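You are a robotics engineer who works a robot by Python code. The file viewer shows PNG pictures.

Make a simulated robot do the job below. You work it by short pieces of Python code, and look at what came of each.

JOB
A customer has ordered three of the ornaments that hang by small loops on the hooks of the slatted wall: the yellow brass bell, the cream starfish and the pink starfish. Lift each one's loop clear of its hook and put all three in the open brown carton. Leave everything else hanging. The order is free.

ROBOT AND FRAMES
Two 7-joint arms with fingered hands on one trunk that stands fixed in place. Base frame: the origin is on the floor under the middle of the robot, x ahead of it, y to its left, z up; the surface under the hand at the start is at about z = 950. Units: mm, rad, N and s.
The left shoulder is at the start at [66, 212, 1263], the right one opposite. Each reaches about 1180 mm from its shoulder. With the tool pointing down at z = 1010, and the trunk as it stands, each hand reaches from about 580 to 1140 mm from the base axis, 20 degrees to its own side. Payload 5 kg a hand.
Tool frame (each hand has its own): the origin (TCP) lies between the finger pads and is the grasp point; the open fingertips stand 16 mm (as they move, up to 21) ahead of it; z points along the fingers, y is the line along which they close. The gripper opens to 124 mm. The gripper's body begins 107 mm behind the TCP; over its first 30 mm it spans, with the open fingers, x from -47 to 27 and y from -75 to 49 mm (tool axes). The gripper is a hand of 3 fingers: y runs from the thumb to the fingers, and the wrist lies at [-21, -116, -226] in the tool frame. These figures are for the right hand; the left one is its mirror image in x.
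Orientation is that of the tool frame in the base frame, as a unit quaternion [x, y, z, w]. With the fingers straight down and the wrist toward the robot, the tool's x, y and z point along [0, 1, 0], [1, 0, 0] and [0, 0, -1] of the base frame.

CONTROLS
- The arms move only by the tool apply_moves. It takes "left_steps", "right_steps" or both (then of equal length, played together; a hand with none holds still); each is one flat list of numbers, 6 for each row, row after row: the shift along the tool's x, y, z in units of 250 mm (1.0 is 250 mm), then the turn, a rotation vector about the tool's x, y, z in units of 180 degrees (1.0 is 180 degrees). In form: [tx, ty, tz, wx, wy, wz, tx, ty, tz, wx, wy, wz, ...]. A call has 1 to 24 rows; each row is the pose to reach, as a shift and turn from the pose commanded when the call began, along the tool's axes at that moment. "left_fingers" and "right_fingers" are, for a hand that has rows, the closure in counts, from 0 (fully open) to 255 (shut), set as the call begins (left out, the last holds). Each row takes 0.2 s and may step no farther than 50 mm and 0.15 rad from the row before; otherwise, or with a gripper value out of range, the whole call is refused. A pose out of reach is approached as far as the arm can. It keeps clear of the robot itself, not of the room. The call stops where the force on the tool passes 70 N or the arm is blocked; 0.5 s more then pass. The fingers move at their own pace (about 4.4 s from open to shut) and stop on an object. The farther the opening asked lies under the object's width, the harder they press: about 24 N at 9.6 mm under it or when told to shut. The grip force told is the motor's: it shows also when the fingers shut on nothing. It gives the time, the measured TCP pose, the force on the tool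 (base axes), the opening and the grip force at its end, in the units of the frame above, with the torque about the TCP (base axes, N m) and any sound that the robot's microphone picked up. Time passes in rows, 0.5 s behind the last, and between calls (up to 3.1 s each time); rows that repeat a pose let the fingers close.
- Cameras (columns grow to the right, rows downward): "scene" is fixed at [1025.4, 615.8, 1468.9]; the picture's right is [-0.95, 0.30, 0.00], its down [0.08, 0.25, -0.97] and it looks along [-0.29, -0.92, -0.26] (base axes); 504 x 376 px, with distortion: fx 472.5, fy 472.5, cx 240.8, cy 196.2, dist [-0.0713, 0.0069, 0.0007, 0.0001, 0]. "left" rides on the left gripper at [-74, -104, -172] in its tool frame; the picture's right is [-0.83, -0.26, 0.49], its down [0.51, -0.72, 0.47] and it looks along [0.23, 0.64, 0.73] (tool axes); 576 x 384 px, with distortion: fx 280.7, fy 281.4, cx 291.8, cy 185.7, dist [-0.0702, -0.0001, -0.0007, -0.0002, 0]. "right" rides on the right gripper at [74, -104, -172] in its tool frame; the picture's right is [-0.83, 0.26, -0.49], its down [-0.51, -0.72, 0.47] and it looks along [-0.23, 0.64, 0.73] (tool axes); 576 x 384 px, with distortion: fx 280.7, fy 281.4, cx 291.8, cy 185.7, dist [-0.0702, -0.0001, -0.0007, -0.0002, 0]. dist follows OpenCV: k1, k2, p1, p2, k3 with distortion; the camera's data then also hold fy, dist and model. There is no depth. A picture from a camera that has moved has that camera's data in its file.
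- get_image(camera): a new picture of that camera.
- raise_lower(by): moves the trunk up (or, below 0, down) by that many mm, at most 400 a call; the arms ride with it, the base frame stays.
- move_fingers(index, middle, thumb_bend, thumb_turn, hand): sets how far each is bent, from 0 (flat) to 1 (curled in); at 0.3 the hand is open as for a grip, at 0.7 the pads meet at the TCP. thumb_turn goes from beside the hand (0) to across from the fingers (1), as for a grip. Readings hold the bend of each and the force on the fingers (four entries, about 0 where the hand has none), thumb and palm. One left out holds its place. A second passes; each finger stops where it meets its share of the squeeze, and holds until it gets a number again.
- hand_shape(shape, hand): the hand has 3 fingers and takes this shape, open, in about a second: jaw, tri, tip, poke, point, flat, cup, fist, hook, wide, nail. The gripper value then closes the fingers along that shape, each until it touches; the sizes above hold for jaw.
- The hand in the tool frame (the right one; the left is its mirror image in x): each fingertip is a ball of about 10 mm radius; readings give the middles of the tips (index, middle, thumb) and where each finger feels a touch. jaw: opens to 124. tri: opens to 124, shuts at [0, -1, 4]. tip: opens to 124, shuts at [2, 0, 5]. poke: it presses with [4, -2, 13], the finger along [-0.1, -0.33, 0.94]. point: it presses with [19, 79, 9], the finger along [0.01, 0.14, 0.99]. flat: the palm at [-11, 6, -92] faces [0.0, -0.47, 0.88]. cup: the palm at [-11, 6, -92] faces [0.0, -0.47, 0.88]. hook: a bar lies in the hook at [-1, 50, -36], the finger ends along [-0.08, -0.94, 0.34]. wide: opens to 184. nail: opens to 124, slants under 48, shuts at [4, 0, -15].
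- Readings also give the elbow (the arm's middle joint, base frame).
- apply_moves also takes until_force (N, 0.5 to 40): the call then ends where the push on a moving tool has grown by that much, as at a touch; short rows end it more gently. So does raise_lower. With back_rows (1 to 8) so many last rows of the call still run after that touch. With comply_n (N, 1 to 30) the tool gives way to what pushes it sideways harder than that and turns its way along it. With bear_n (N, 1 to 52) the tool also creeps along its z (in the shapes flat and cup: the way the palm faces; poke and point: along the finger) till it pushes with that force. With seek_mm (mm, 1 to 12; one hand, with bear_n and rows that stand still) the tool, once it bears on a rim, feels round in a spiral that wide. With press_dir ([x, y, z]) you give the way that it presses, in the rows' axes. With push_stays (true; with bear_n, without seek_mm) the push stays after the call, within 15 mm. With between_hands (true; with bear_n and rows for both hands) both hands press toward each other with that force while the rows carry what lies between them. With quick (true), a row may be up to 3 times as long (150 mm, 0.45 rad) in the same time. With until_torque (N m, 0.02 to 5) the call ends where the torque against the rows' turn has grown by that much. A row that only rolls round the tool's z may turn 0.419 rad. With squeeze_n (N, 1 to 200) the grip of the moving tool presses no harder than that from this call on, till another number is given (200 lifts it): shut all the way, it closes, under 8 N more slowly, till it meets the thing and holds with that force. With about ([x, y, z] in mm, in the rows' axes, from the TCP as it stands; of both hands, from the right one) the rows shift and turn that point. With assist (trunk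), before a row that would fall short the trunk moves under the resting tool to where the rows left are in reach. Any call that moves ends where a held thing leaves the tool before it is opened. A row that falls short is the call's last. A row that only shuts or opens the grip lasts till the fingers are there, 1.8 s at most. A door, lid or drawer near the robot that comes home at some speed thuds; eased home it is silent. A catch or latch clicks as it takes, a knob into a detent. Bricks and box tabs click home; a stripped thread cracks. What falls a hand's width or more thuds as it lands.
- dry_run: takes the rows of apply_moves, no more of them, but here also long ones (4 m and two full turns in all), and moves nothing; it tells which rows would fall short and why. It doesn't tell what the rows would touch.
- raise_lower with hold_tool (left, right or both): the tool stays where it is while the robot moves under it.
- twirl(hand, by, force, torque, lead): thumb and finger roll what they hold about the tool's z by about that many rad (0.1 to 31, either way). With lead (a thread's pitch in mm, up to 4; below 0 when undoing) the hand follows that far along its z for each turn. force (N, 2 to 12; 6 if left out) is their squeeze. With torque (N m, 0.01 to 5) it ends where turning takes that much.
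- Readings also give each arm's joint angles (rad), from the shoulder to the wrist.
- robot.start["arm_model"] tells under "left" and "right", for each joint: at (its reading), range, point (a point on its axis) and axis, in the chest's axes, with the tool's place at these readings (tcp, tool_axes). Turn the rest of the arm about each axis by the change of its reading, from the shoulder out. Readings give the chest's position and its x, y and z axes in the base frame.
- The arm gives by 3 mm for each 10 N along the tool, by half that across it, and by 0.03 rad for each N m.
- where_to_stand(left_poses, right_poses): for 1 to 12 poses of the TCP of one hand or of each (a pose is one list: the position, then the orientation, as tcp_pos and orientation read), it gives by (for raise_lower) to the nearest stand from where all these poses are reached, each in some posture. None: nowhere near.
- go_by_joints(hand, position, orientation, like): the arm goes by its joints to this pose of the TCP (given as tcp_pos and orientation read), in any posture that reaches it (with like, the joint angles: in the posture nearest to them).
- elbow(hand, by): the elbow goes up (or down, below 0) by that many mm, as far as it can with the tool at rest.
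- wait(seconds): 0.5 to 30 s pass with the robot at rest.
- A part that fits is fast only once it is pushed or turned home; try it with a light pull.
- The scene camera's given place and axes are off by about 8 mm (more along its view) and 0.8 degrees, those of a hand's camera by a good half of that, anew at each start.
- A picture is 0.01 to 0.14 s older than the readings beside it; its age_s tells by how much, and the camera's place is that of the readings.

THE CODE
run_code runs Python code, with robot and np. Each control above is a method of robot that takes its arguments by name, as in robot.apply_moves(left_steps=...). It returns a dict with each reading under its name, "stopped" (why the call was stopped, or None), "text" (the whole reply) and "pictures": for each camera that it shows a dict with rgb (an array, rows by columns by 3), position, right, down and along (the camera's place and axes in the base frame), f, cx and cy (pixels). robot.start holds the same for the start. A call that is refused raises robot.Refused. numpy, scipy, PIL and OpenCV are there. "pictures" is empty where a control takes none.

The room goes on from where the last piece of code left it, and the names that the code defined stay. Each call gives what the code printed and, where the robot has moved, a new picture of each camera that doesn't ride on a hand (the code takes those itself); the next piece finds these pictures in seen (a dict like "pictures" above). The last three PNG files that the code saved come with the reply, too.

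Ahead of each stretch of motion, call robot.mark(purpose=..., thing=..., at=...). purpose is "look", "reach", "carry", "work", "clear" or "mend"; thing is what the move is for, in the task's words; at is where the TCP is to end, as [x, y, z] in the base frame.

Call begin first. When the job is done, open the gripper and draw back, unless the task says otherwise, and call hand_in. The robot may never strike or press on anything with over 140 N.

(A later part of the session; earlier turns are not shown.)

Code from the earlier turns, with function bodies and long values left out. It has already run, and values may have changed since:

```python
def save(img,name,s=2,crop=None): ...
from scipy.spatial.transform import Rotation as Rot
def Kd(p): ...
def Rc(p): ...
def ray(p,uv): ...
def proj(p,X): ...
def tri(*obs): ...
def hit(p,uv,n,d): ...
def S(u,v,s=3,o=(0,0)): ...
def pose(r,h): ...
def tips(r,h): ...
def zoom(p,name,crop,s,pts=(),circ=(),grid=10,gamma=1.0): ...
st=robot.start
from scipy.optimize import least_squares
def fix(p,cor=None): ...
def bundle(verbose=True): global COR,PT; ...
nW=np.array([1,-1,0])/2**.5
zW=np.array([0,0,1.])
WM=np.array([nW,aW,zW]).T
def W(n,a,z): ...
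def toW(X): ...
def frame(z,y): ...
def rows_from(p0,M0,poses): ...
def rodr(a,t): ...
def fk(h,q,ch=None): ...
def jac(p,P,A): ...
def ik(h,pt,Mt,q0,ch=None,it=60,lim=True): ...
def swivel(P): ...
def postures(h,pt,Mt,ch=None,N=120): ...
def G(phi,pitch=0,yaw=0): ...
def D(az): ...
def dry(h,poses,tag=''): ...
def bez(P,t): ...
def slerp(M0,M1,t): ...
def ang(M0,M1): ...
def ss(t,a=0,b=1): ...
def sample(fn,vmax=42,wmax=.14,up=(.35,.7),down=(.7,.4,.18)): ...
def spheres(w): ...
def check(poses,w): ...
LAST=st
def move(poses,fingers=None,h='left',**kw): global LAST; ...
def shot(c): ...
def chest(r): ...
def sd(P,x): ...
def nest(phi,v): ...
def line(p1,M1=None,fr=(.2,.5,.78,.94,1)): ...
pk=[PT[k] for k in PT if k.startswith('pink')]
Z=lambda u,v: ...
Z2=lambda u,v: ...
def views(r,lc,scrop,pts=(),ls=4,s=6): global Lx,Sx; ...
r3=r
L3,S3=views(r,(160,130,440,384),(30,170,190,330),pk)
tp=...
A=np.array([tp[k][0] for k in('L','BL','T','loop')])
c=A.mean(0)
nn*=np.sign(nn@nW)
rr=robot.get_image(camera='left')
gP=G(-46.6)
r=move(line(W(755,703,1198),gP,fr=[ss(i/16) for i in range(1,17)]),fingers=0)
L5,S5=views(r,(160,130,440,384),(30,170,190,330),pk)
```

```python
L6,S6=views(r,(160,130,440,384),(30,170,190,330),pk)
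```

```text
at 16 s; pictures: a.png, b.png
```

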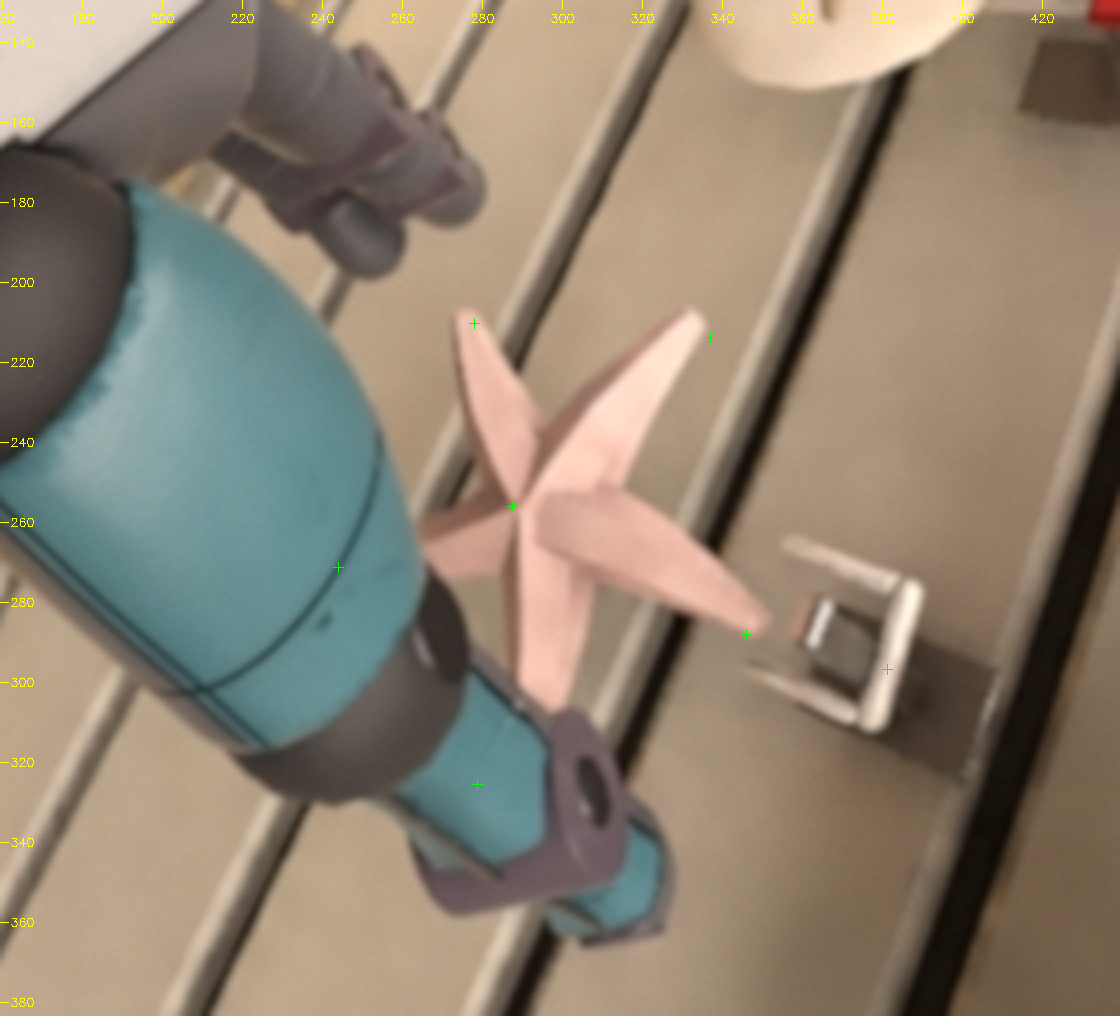

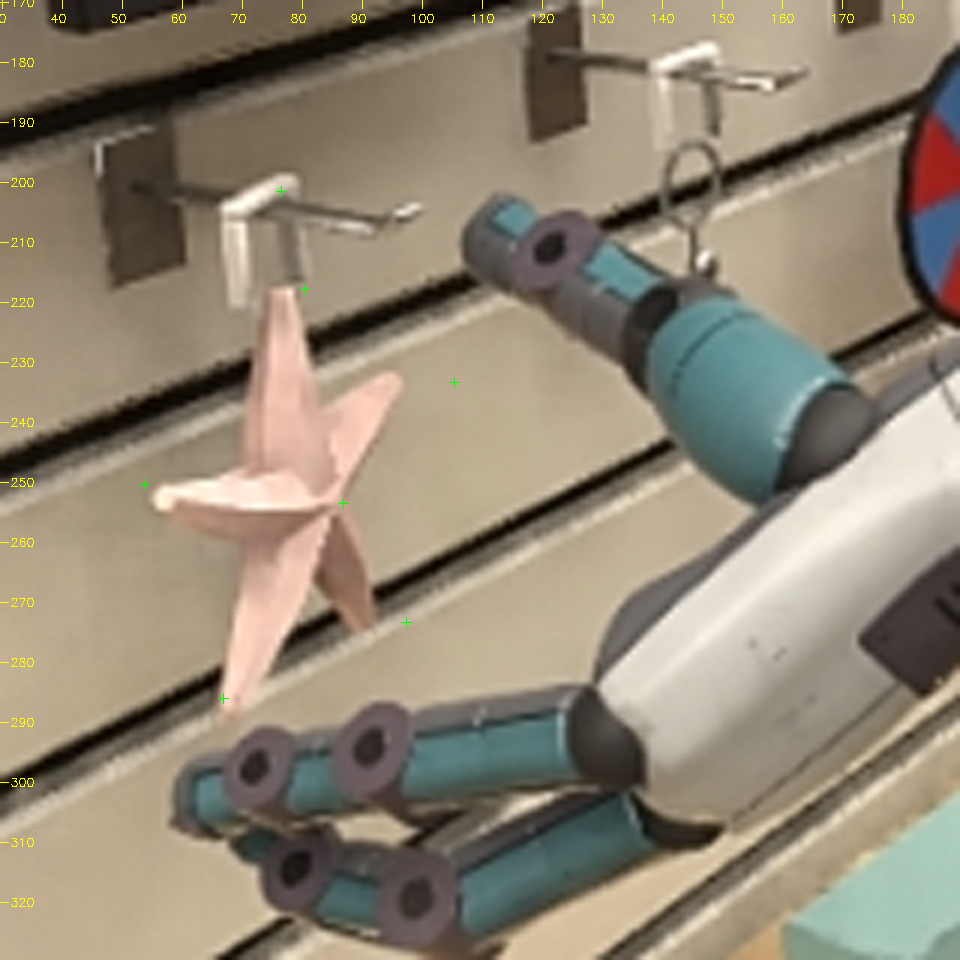

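```python
C0=np.mean([PT[k] for k in('pinkL','pinkR','pinkT','pinkBL','pinkBR')],0)
MOD={k[4:] or 'C':PT[k]-C0 for k in PT if k.startswith('pink')}
for k in MOD:
    if k!='C': MOD[k]=MOD[k]-nW*(MOD[k]@nW)
def fitstar(obs,c0=None,R0=np.eye(3)):
    c0=C0 if c0 is None else c0
    def res(x):
        Q=Rot.from_rotvec(x[3:]).as_matrix()@R0
        return np.concatenate([(proj(fix(p),c0+x[:3]+Q@MOD[k])[0]-uv)/(.5 if p['cam']=='scene' else 1.5) for p,k,uv in obs])
    s=least_squares(res,np.zeros(6),x_scale=[1,1,1,.02,.02,.02])
    Q=Rot.from_rotvec(s.x[3:]).as_matrix()@R0
    print('centre',toW(c0+s.x[:3]),'rot deg (n,a,z)',np.degrees(Rot.from_matrix(Q).as_rotvec()@WM).round(1),'rms',np.sqrt(np.mean(s.fun**2)).round(2))
    return c0+s.x[:3],Q
cP,QP=fitstar([(S6,k,Z2(*uv)) for k,uv in dict(L=(162,498),R=(394,378),T=(282,290),BL=(228,710),BR=(368,626),C=(337,501),loop=(259,195)).items()]+[(p_,k,Z(*uv)) for p_ in (L5,L6) for k,uv in dict(L=(695,319),T=(759,623),BL=(467,315),C=(516,508),loop=(890,657)).items()])
print(toW(C0),{k:toW(cP+QP@MOD[k]).tolist() for k in MOD})
def sim(poses,q=None,show=True,every=1):
    q=np.array(LAST['left_joint angles']) if q is None else q; ch=chest(LAST);out=[]
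    for i,(p,M) in enumerate(poses):
        q,e=ik('left',p,M,q,ch);P=fk('left',q,ch)[2];out.append((q,P))
        if show and (i%every==0 or i==len(poses)-1): print(i+1,toW(p).round(),q.round(2),'e%.3f'%e,'elbow',toW(P[3]).round(),'wrist',toW(P[5]).round())
    return out
for yaw in(0,5,10):
    g=G(-46.6,0,yaw);ps=[(W(785,703,1198),g),(W(785,703,1210),g),(W(720,703,1213),g)]
    sim(ps);dry('left',ps)
```

```text
centre [ 785.   702.3 1197.9] rot deg (n,a,z) [-0.1  0.5 12.9] rms 0.62
[ 780.1  700.9 1198.7] {'C': [774.7, 699.6, 1197.6], 'L': [774.7, 747.9, 1217.3], 'R': [796.1, 654.1, 1210.6], 'BR': [790.6, 675.9, 1153.4], 'loop': [785.6, 702.1, 1272.9], 'BL': [777.1, 735.1, 1159.6], 'T': [786.3, 698.3, 1248.5]}
1 [ 785.  703. 1198.] [ 1.64  0.25 -0.89  1.29 -2.65  0.98 -0.33] e0.000 elbow [ 146.  579. 1111.] wrist [ 560.  608. 1268.]
2 [ 785.  703. 1210.] [ 1.65  0.25 -0.89  1.29 -2.64  0.99 -0.34] e0.000 elbow [ 148.  580. 1117.] wrist [ 560.  608. 1280.]
3 [ 720.  703. 1213.] [ 1.59  0.38 -0.86  1.49 -2.62  1.06 -0.31] e0.000 elbow [  92.  605. 1098.] wrist [ 494.  608. 1282.]
 every row is in reach
1 [ 785.  703. 1198.] [ 1.63  0.23 -0.89  1.3  -2.76  1.04 -0.23] e0.000 elbow [ 156.  571. 1108.] wrist [ 569.  588. 1268.]
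2 [ 785.  703. 1210.] [ 1.65  0.23 -0.89  1.29 -2.75  1.05 -0.23] e0.000 elbow [ 158.  572. 1115.] wrist [ 569.  588. 1280.]
3 [ 720.  703. 1213.] [ 1.59  0.35 -0.86  1.5  -2.72  1.13 -0.21] e0.000 elbow [ 102.  598. 1095.] wrist [ 504.  588. 1282.]
 every row is in reach
1 [ 785.  703. 1198.] [ 1.63  0.2  -0.9   1.29 -2.85  1.11 -0.14] e0.000 elbow [ 166.  564. 1108.] wrist [ 580.  570. 1268.]
2 [ 785.  703. 1210.] [ 1.65  0.2  -0.9   1.29 -2.84  1.12 -0.14] e0.000 elbow [ 168.  565. 1114.] wrist [ 580.  570. 1280.]
3 [ 720.  703. 1213.] [ 1.59  0.32 -0.87  1.5  -2.81  1.2  -0.13] e0.000 elbow [ 114.  591. 1094.] wrist [ 514.  570. 1282.]
 every row is in reach
at 18 s; pictures: scene
```

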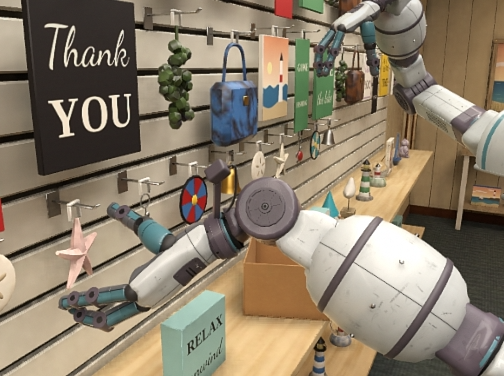

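```python
gP=G(-46.8,5,9)
pP=cP+gP@np.array([-1.7,2.3,0.3])
print({k:(gP.T@(cP+QP@MOD[k]-pP)).round(1).tolist() for k in MOD})
ps=line(pP,gP,fr=(.15,.45,.75,.93,1))
sim(ps,every=9)
robot.mark(purpose='reach',thing='pink starfish',at=pP.round().tolist())
r=move(ps)
pk2=[cP+QP@MOD[k] for k in MOD]
r7=r;L7,S7=views(r,(160,130,440,384),(30,170,190,330),pk2)
```

```text
{'C': [3.3, -2.1, -10.8], 'L': [-45.4, 15.8, -5.0], 'R': [28.8, -45.5, 2.0], 'BR': [51.6, 11.5, 5.0], 'loop': [-49.3, -57.0, -6.2], 'BL': [3.4, 48.7, 0.4], 'T': [-29.9, -41.9, -4.0]}
1 [ 760.  703. 1198.] [ 1.62  0.3  -0.89  1.37 -2.67  1.04 -0.3 ] e0.000 elbow [ 127.  588. 1104.] wrist [ 537.  603. 1270.]
5 [ 785.  705. 1197.] [ 1.68  0.2  -0.91  1.26 -2.76  1.16 -0.21] e0.000 elbow [ 171.  567. 1126.] wrist [ 584.  577. 1287.]
stopped: None | tcp W [ 784.3  706.8 1197.8] err [-0.5  1.7  0.4] rot err 0.005
time_s: 19.2
left_tcp_pos: [1054.4, -54.8, 1197.8]
left_orientation: [-0.072, 0.734, -0.446, 0.507]
left_ft_force: [-0.7, -0.6, 0.3]
left_wrist_torque: [-0.02, -0.01, 0.01]
left_gripper_width: 117.0
left_grasp_force: 0.1
left_shape: jaw
left_bend: [0.3, 0.3, 0.34, 0.97]
left_finger forces: [0.0, 0.0, 0.0, 0.1, 0.0, 0.0]
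left_fingertips: [[-8.9, 70.7, 4.4], [14.7, 72.1, 5.2], [0.1, -72.0, 1.5]]
left_joint angles: [1.724, 0.236, -1.012, 1.262, -2.704, 1.136, -0.143]
left_elbow: [522.7, 295.4, 1149.1]
left joints allow a turn about the tool's z of: [0.524, -4.363]
trunk travel left (down, up): [-456.0, 108.0]
chest position: [48.5, 0.8, 1270.3]
chest axes: [[0.9052, 0.0, -0.4249], [0.0, 1.0, 0.0], [0.4249, 0.0001, 0.9052]]
at 19 s; pictures: scene, a.png, b.png
```

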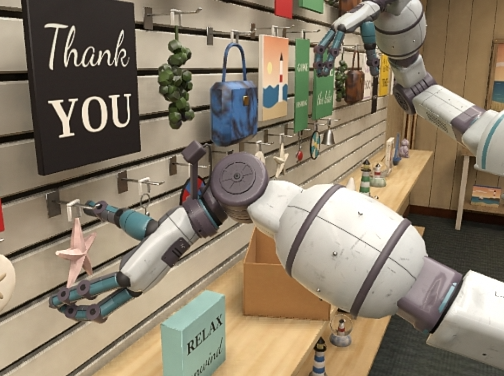

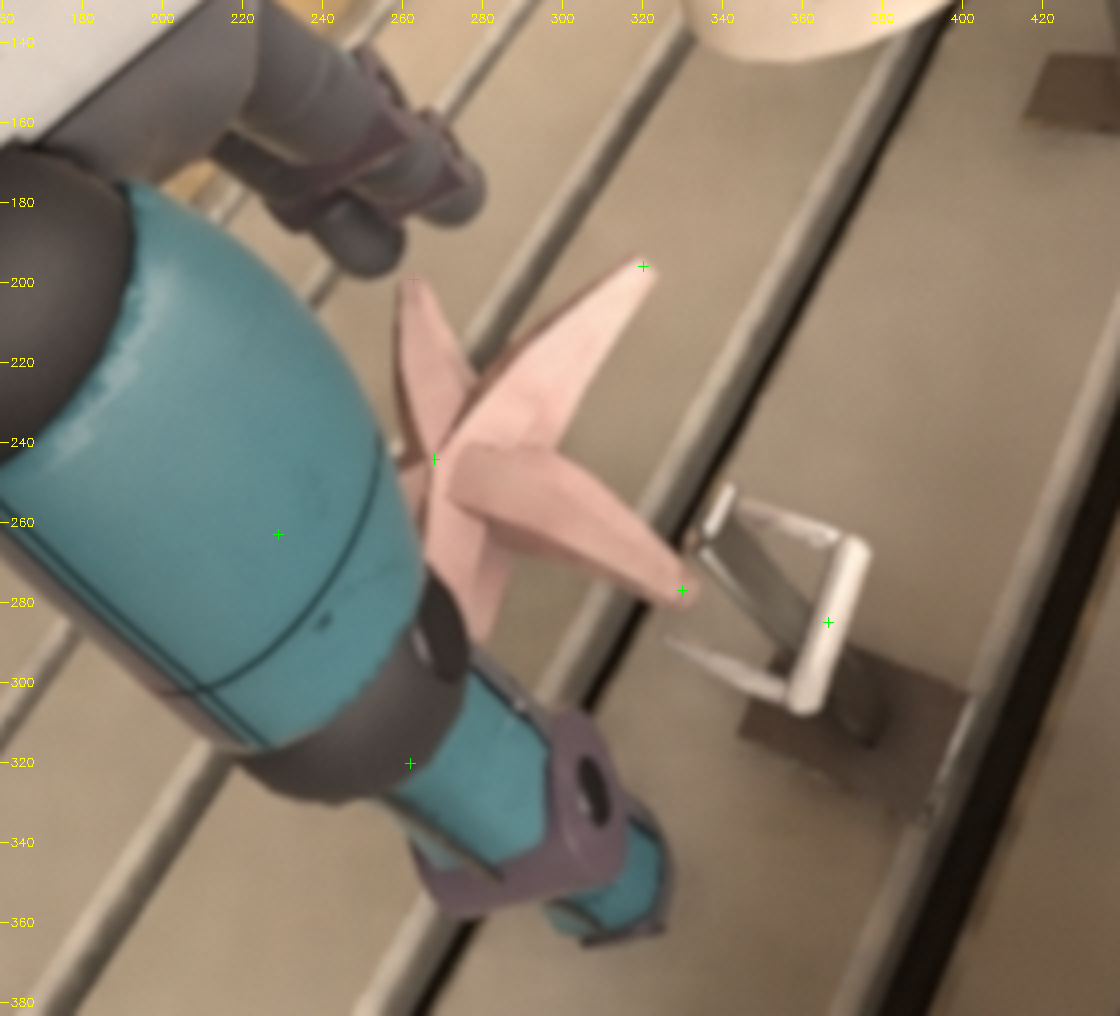

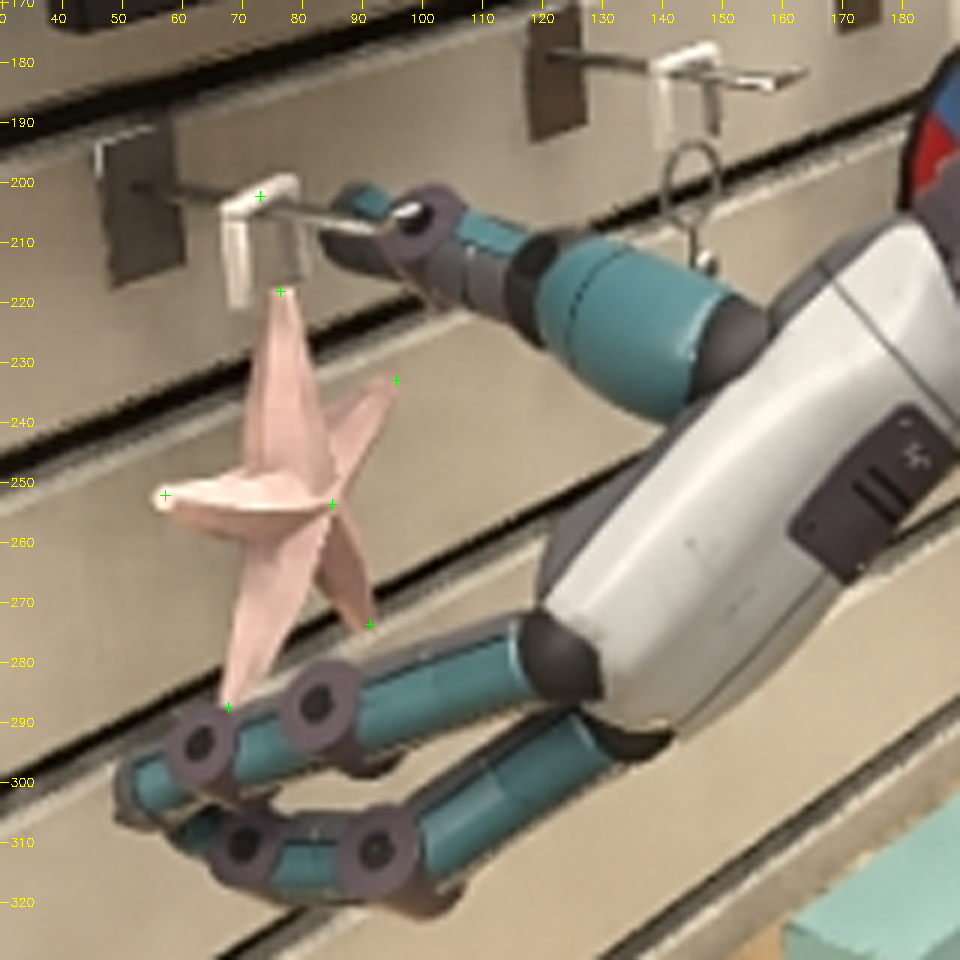

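```python
r=move(line(pP+gP@np.array([1.2,1.3,0.3]),gP,fr=(.6,1,1,1,1,1,1,1,1,1)),fingers=105,squeeze_n=8)
r8=r;L8,S8=views(r,(160,130,440,384),(30,170,190,330),pk2)
```

```text
stopped: None | tcp W [ 784.5  706.3 1198. ] err [-0.5  1.1  2.4] rot err 0.002
time_s: 23.2
left_tcp_pos: [1054.1, -55.3, 1198.0]
left_orientation: [-0.07, 0.734, -0.446, 0.507]
left_ft_force: [-0.5, -1.0, 3.2]
left_mean force: [-0.11, -0.75, 1.98]
left_wrist_torque: [0.02, -0.04, 0.02]
left_gripper_width: 82.1
left_grasp_force: 8.2
left_shape: jaw
left_bend: [0.41, 0.43, 0.45, 0.99]
left_finger forces: [5.1, 0.3, 0.0, 0.1, 8.1, 0.0]
left_fingertips: [[-8.4, 54.2, 5.5], [14.6, 52.0, 4.9], [-0.3, -48.3, 4.1]]
left_touch: [[-5.1, 48.9, -1.7], [11.7, 44.9, -0.1], [-0.3, -40.7, -0.4]]
left_joint angles: [1.724, 0.236, -1.012, 1.26, -2.704, 1.134, -0.145]
left_elbow: [522.7, 295.4, 1149.1]
left joints allow a turn about the tool's z of: [0.524, -4.363]
trunk travel left (down, up): [-456.0, 108.0]
chest position: [46.9, 0.6, 1271.5]
chest axes: [[0.9055, 0.0, -0.4244], [0.0, 1.0, 0.0001], [0.4244, -0.0001, 0.9055]]
at 23 s; pictures: scene, a.png, b.png
```

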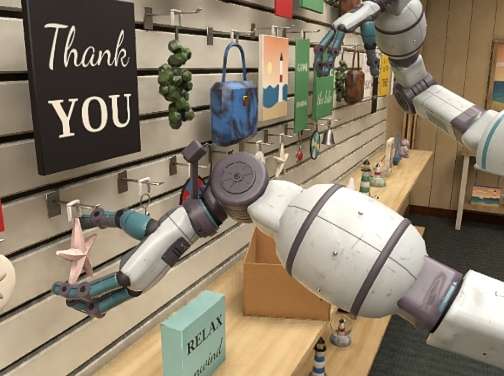

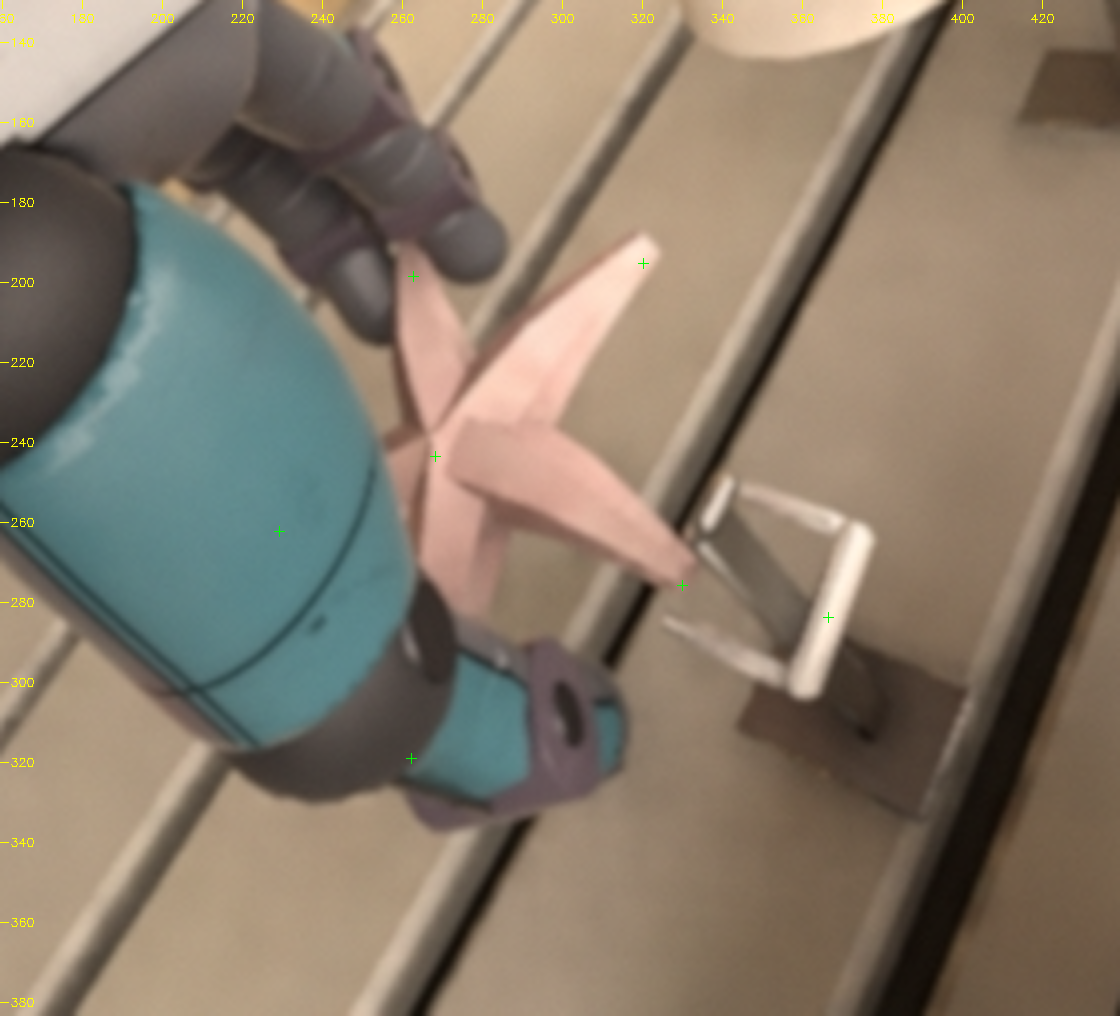

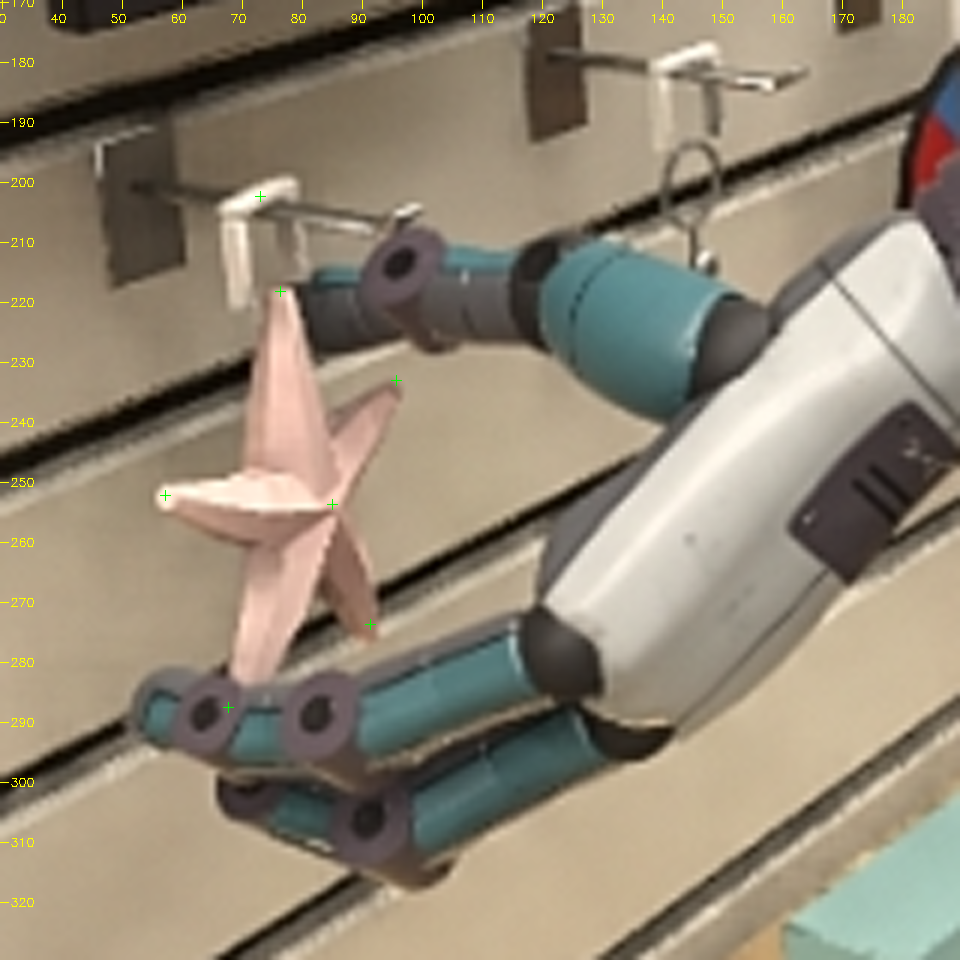

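```python
robot.mark(purpose='carry',thing='pink starfish',at=W(635,250,975).round().tolist())
gP2=G(-46.8,5,0)
ps=[(W(785,705,1199),slerp(gP,gP2,.05)),(W(785,704,1204),slerp(gP,gP2,.25)),(W(783,703,1207.5),slerp(gP,gP2,.55)),(W(778,702,1208.5),slerp(gP,gP2,.85)),(W(772,702,1209),gP2),(W(769,702,1209),gP2)]
r=move(ps,fingers=255,squeeze_n=8)
r9=r;L9,S9=views(r,(160,130,440,384),(30,170,190,330))
```

```text
stopped: None | tcp W [ 768.7  701.1 1209.4] err [-0.3 -0.9  0.4] rot err 0.006
time_s: 24.7
left_tcp_pos: [1039.3, -47.8, 1209.4]
left_orientation: [-0.014, 0.738, -0.484, 0.47]
left_ft_force: [-1.2, -0.1, -0.2]
left_wrist_torque: [-0.01, 0.0, 0.01]
left_gripper_width: 82.0
left_grasp_force: 7.8
left_shape: jaw
left_bend: [0.41, 0.43, 0.45, 1.0]
left_finger forces: [5.2, 1.0, 0.1, 0.0, 6.5, 0.0]
left_fingertips: [[-9.1, 54.3, 4.8], [15.8, 52.1, 5.5], [0.2, -48.4, 4.0]]
left_touch: [[-4.7, 50.0, -1.9], [12.2, 45.7, -0.1], [0.8, -40.9, -0.9]]
left_joint angles: [1.721, 0.307, -0.99, 1.314, -2.543, 1.061, -0.312]
left_elbow: [516.2, 327.2, 1152.0]
left joints allow a turn about the tool's z of: [0.349, -4.363]
trunk travel left (down, up): [-456.0, 108.0]
chest position: [47.2, 0.7, 1271.4]
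chest axes: [[0.9054, 0.0, -0.4247], [0.0, 1.0, 0.0], [0.4247, 0.0, 0.9054]]
at 25 s; pictures: scene, a.png, b.png
```

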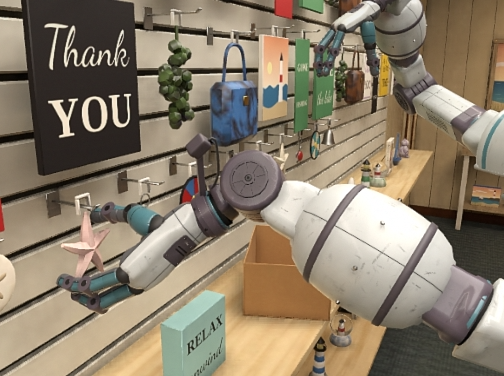

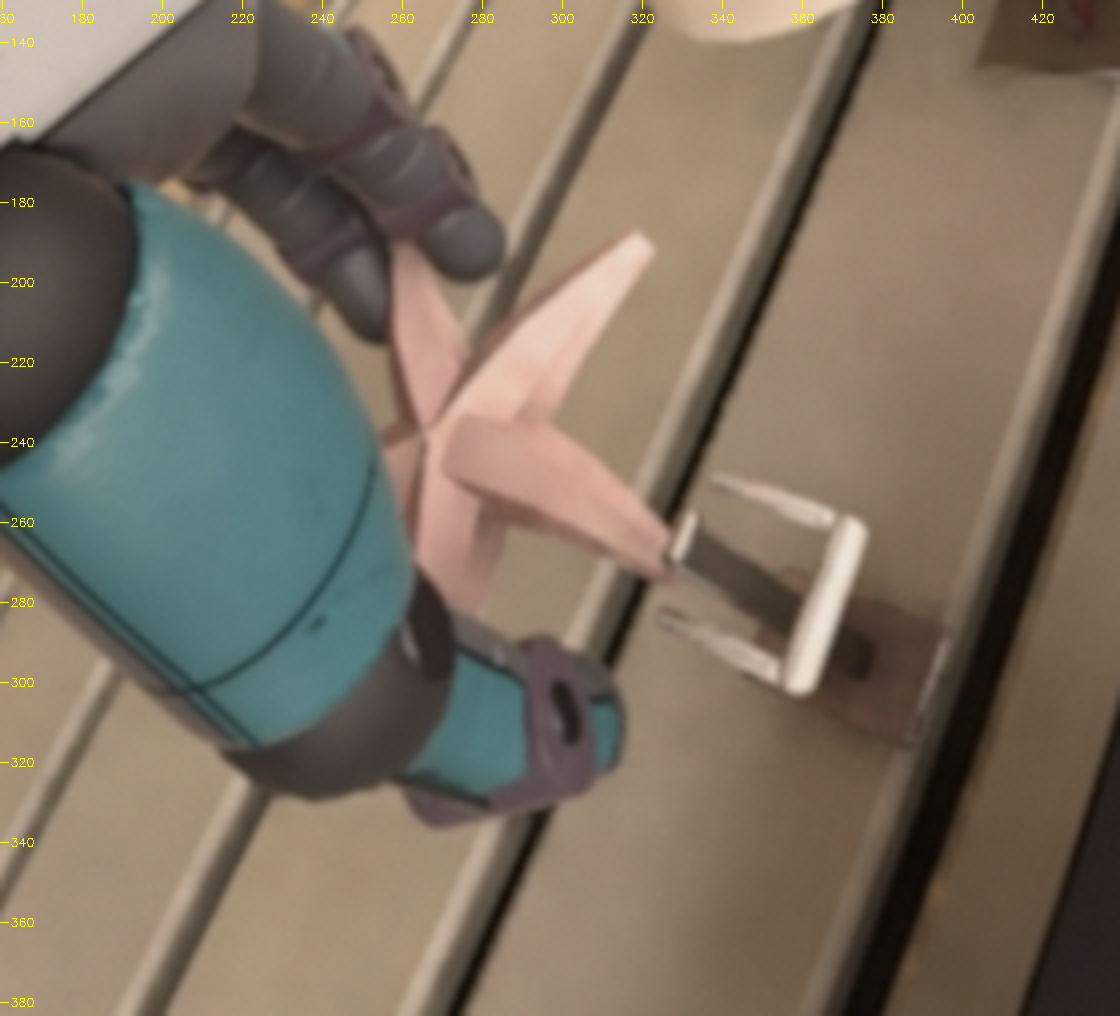

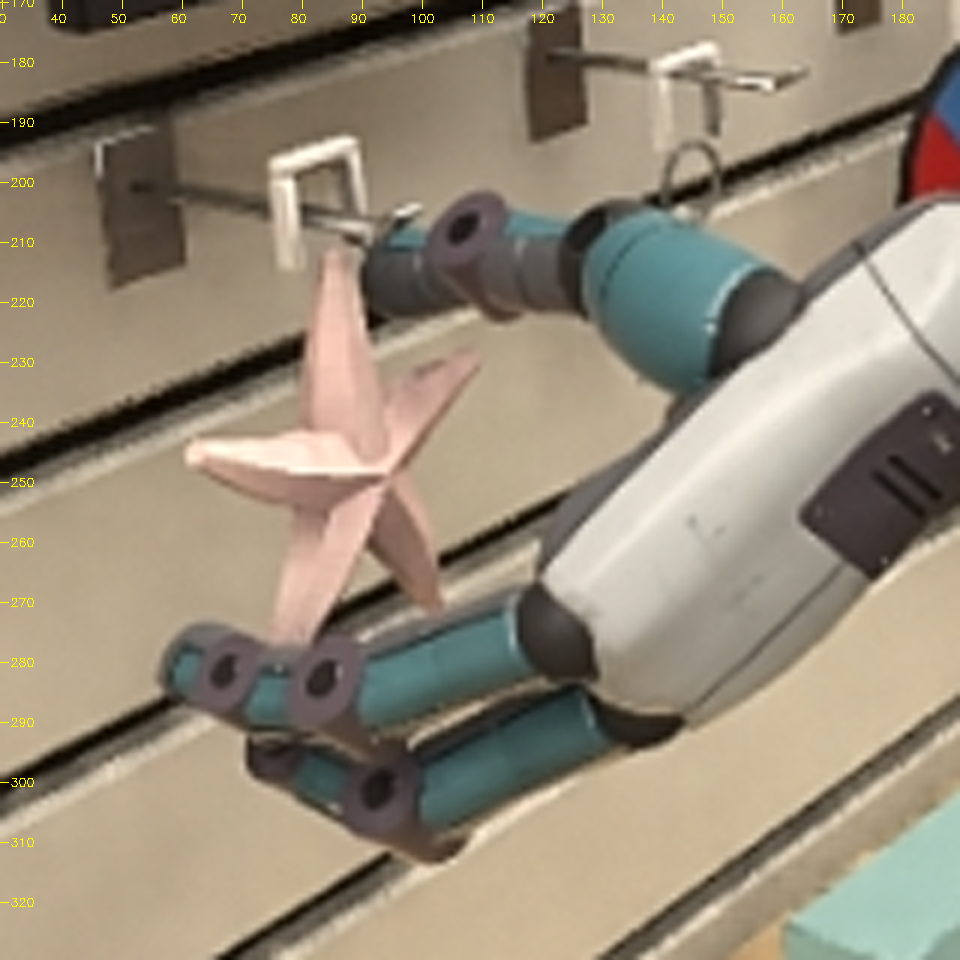

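```python
c9,Q9=fitstar([(S9,k,Z2(*uv)) for k,uv in dict(L=(195,454),R=(471,358),T=(335,255),BR=(436,606),C=(385,474),loop=(315,153)).items()]+[(L9,k,Z(*uv)) for k,uv in dict(L=(645,241),BL=(400,245),C=(428,428),loop=(825,606)).items()])
print({k:toW(c9+Q9@MOD[k]).tolist() for k in MOD})
p9,M9=pose(r9,'left'); HELD=np.array([M9.T@(c9+Q9@MOD[k]-p9) for k in MOD]);print(HELD.round(1))
lp=toW(c9+Q9@MOD['loop']); da=700.5-lp[1]; dz=1286.5-lp[2]; print(da,dz)
assert abs(da)<4 and abs(dz)<5
ps=[(W(n,702+da*t,1209+dz*t),gP2) for n,t in((765,.3),(757,.7),(747,1),(736,1),(724,1),(712,1),(704,1))]
r=move(ps)
r10=r;L10,S10=views(r,(160,130,440,384),(30,170,230,330))
```

```text
centre [ 764.6  703.8 1210.1] rot deg (n,a,z) [1.8 2.6 5.2] rms 0.59
{'C': [754.1, 702.6, 1210.1], 'L': [761.3, 749.8, 1231.1], 'R': [769.7, 654.2, 1221.1], 'BR': [765.0, 678.3, 1164.7], 'loop': [768.2, 701.3, 1285.0], 'BL': [759.8, 738.5, 1173.0], 'T': [767.4, 698.2, 1260.5]}
[[ -0.7   1.5 -14.6]
 [-49.9  18.   -9.1]
 [ 26.2 -40.6  -0.3]
 [ 47.3  17.2   0.2]
 [-51.5 -54.8  -7.3]
 [ -2.1  52.6  -5.4]
 [-32.5 -39.1  -5.9]]
-0.7999999999999545 1.5
stopped: None | tcp W [ 703.1  702.3 1210.6] err [-0.9  1.1  0.1] rot err 0.003
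time_s: 26.5
left_tcp_pos: [993.8, -0.6, 1210.6]
left_orientation: [-0.012, 0.738, -0.484, 0.47]
left_ft_force: [-0.5, -0.1, 0.6]
left_wrist_torque: [0.02, -0.04, -0.02]
left_gripper_width: 82.0
left_grasp_force: 7.7
left_shape: jaw
left_bend: [0.41, 0.43, 0.45, 1.0]
left_finger forces: [5.2, 0.9, 0.0, 0.0, 6.4, 0.0]
left_fingertips: [[-9.1, 54.3, 4.8], [15.8, 52.1, 5.5], [0.2, -48.4, 4.0]]
left_touch: [[-4.8, 49.5, -2.7], [12.0, 46.3, 0.3], [0.8, -41.8, -1.2]]
left_joint angles: [1.67, 0.438, -0.967, 1.517, -2.52, 1.119, -0.283]
left_elbow: [490.7, 386.9, 1132.5]
left joints allow a turn about the tool's z of: [0.349, -6.283]
trunk travel left (down, up): [-456.0, 108.0]
chest position: [47.3, 0.9, 1271.4]
chest axes: [[0.9053, -0.0001, -0.4247], [0.0, 1.0, -0.0001], [0.4247, 0.0001, 0.9053]]
at 27 s; pictures: scene, a.png, b.png
```

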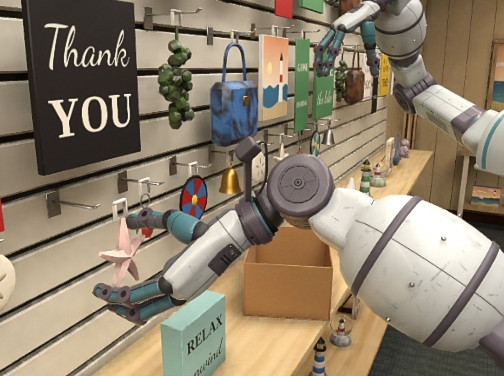

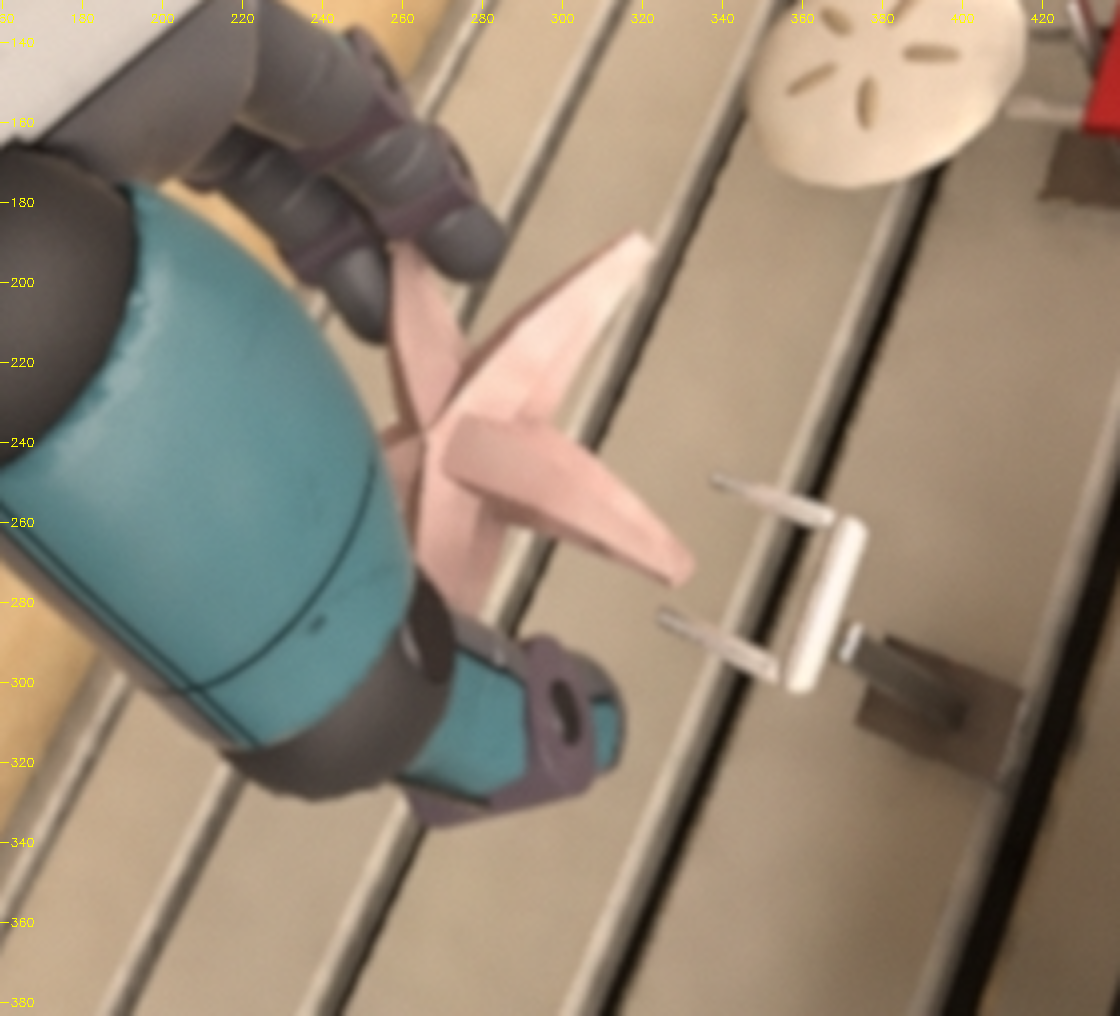

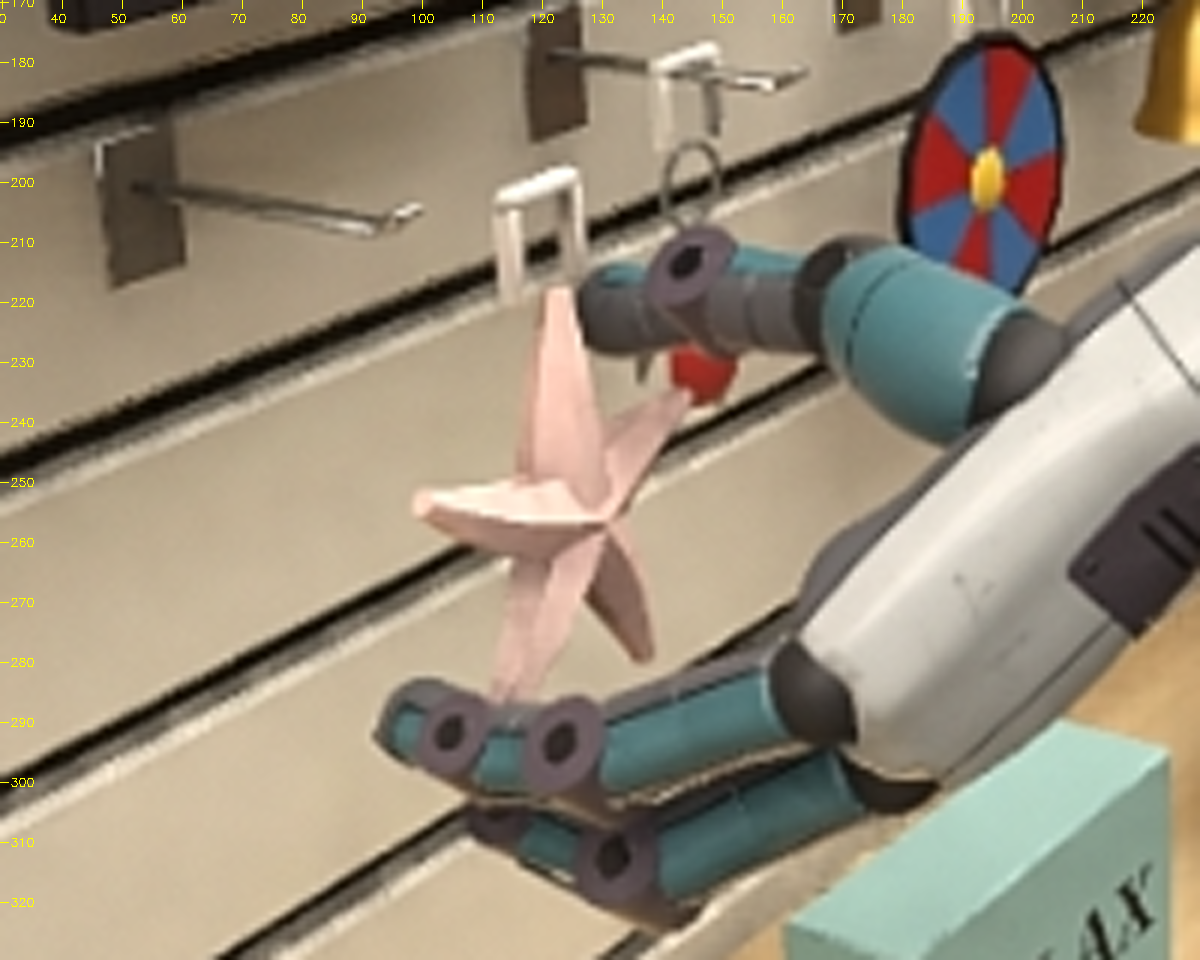

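```python
BX=np.array([PT['box'+k] for k in 'ABCD']);BC=BX.mean(0);RIM=BC[2];FLOOR=956.
bl=(BX[0]-BX[3]+BX[1]-BX[2]);bl[2]=0;HLn=np.linalg.norm(bl)/4;bl/=np.linalg.norm(bl);bs=np.cross(bl,zW);HS=abs((BX[0]-BX[1]+BX[3]-BX[2])@bs)/4
print(toW(BC),HS,HLn,np.degrees(np.arctan2(bl[1],bl[0])))
def B(s,l,z): return np.r_[(BC+s*bs+l*bl)[:2],z]
def toB(X): X=np.atleast_2d(X); return np.c_[(X-BC)@bs,(X-BC)@bl,X[:,2]]
def spheres(w):
    s=[(0,-w/2-8,4,11),(0,-w/2-10+(w-80)*.15,-16,14),(0,-42-(w-80)*.15,-45,15),(0,-32,-68,23),(8,25,-85,24),(10,-13,-122,42),(12,-55,-155,40),(21,-116,-226,52),(-74,-106,-176,26),(-45,-90,-175,18)]
    for x,x2 in((-8,-12),(16,20)): s+=[(x,w/2+12,5,10),(x,w/2+20,-12,13),(x2,64+(w-82)*.3,-38,14)]
    return np.array(s,float)
def sdbox(X,lo,hi):
    c=(np.array(lo)+hi)/2;d=np.abs(X-c)-(np.array(hi)-lo)/2
    return np.linalg.norm(np.maximum(d,0),axis=1)+np.minimum(d.max(1),0)
rs=spheres(124)*[-1,1,1,1];pR,MR=pose(st,'right');RH=np.c_[pR+rs[:,:3]@MR.T,rs[:,3]]
def clear(X,rad):
    Xb=toB(X);Xw=X@WM
    box=np.min([sdbox(Xb,[HS-2,-HLn,950],[HS+2,HLn,RIM]),sdbox(Xb,[-HS-2,-HLn,950],[-HS+2,HLn,RIM]),sdbox(Xb,[-HS,HLn-2,950],[HS,HLn+2,RIM]),sdbox(Xb,[-HS,-HLn-2,950],[HS,-HLn+2,RIM])],0)
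    wall=np.min([sdbox(Xw,[732,-2000,1295],[900,2000,2000]),sdbox(Xw,[828,-2000,900],[900,2000,2000])]+[sdbox(Xw,[735,a-3,1267],[830,a+3,1280]) for a in(700,550,400,250,100,-50,-200)]+[sdbox(Xw,[n,a-w,z],[800,a+w,1276]) for a,(w,n,z) in HANG.items()],0)
    shelf=np.min([sdbox(Xw,[650,514,950],[690,646,1082]),sdbox(Xw,[630,-70,950],[700,8,1070]),sdbox(Xw,[630,-182,950],[690,-122,1102]),sdbox(Xw,[528,-2000,925],[535,2000,954])],0)
    rh=(np.linalg.norm(X[:,None]-RH[None,:,:3],axis=2)-RH[:,3]).min(1)
    return np.array([(v-rad).min() for v in(box,wall,shelf,rh)])
HANG={550:(25,770,1165),400:(50,775,1150),250:(28,752,1180),100:(40,772,1170),-50:(52,768,1150),-200:(25,770,1165)}
def handclear(p,M,w,held=None):
    sp=spheres(w)
    if held is not None: sp=np.vstack([sp,held])
    return clear(p+sp[:,:3]@M.T,sp[:,3])
def armsph(P):
    u=(P[4]-P[5])/np.linalg.norm(P[4]-P[5])
    return np.array([np.r_[P[5]+u*d,rr] for d,rr in((70,45),(140,68),(200,72),(250,66),(330,50))]+[np.r_[P[3],70]])
def full(poses,w,held=None,q=None,every=1):
    o=sim(poses,q,show=False)
    for i,((p,M),(q,P)) in enumerate(zip(poses,o)):
        a=armsph(P);e=np.linalg.norm(fk('left',q,chest(LAST))[0]-p)
        if i%every==0 or i==len(o)-1: print(i+1,toW(p).round(),'hand',handclear(p,M,w,held).round(),'arm',clear(a[:,:3],a[:,3]).round(),q.round(2),'ez %.0f'%P[3][2],'' if e<1 else 'SHORT %.0f'%e)
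    return o[-1][0]
p,M=pose(r10,'left');sp=spheres(82);a=armsph(fk('left',r10['left_joint angles'],chest(r10))[2])
zoom(fix(S10),'a.png',(60,100,504,376),3,grid=50,circ=[(p+M@s[:3],s[3]) for s in sp]+[(s[:3],s[3]) for s in a[:4]])
heldP=np.c_[HELD,[4,4,4,4,13,4,4]]
from scipy.optimize import minimize
def BM(az,ts,tl): return rodr(bl,np.radians(-ts))@rodr(bs,np.radians(tl))@D(az)
print(BM(65,10,0)[:,2]@bs,BM(65,0,10)[:,2]@bl)
for az in(15,30,45,60):
    def cost(x):
        M=BM(az,x[2],x[3]);c=np.min([handclear(B(x[0],x[1],972)-M[:,2]*d,M,94,heldP) for d in(0,45,90,135)],0)
        cost.c=c;return -min(c[0],c[1]*.6,c[3]*.4)+.01*(x[2]**2+x[3]**2)
    s=minimize(cost,[0,0,8,3],method='Nelder-Mead',options=dict(maxfev=250,initial_simplex=np.array([0,0,8,3])+np.vstack([np.zeros(4),np.eye(4)*6])));cost(s.x);print(az,s.x.round(),cost.c.round())
```

```text
[ 646.9  221.1 1069.3] 87.26760656828768 117.14671838133187 64.72542486895541
0.1736481776669303 0.1736481776669303
15 [-9. 10.  0. -1.] [ 21.  62.  56. 122.]
30 [-1. -2.  2. -8.] [ 26.  43.  67. 125.]
45 [ 5. 12.  9.  0.] [19. 32. 63. 99.]
60 [10.  2. 13. -7.] [ 19.  32.  69. 106.]
at 27 s; pictures: a.png
```

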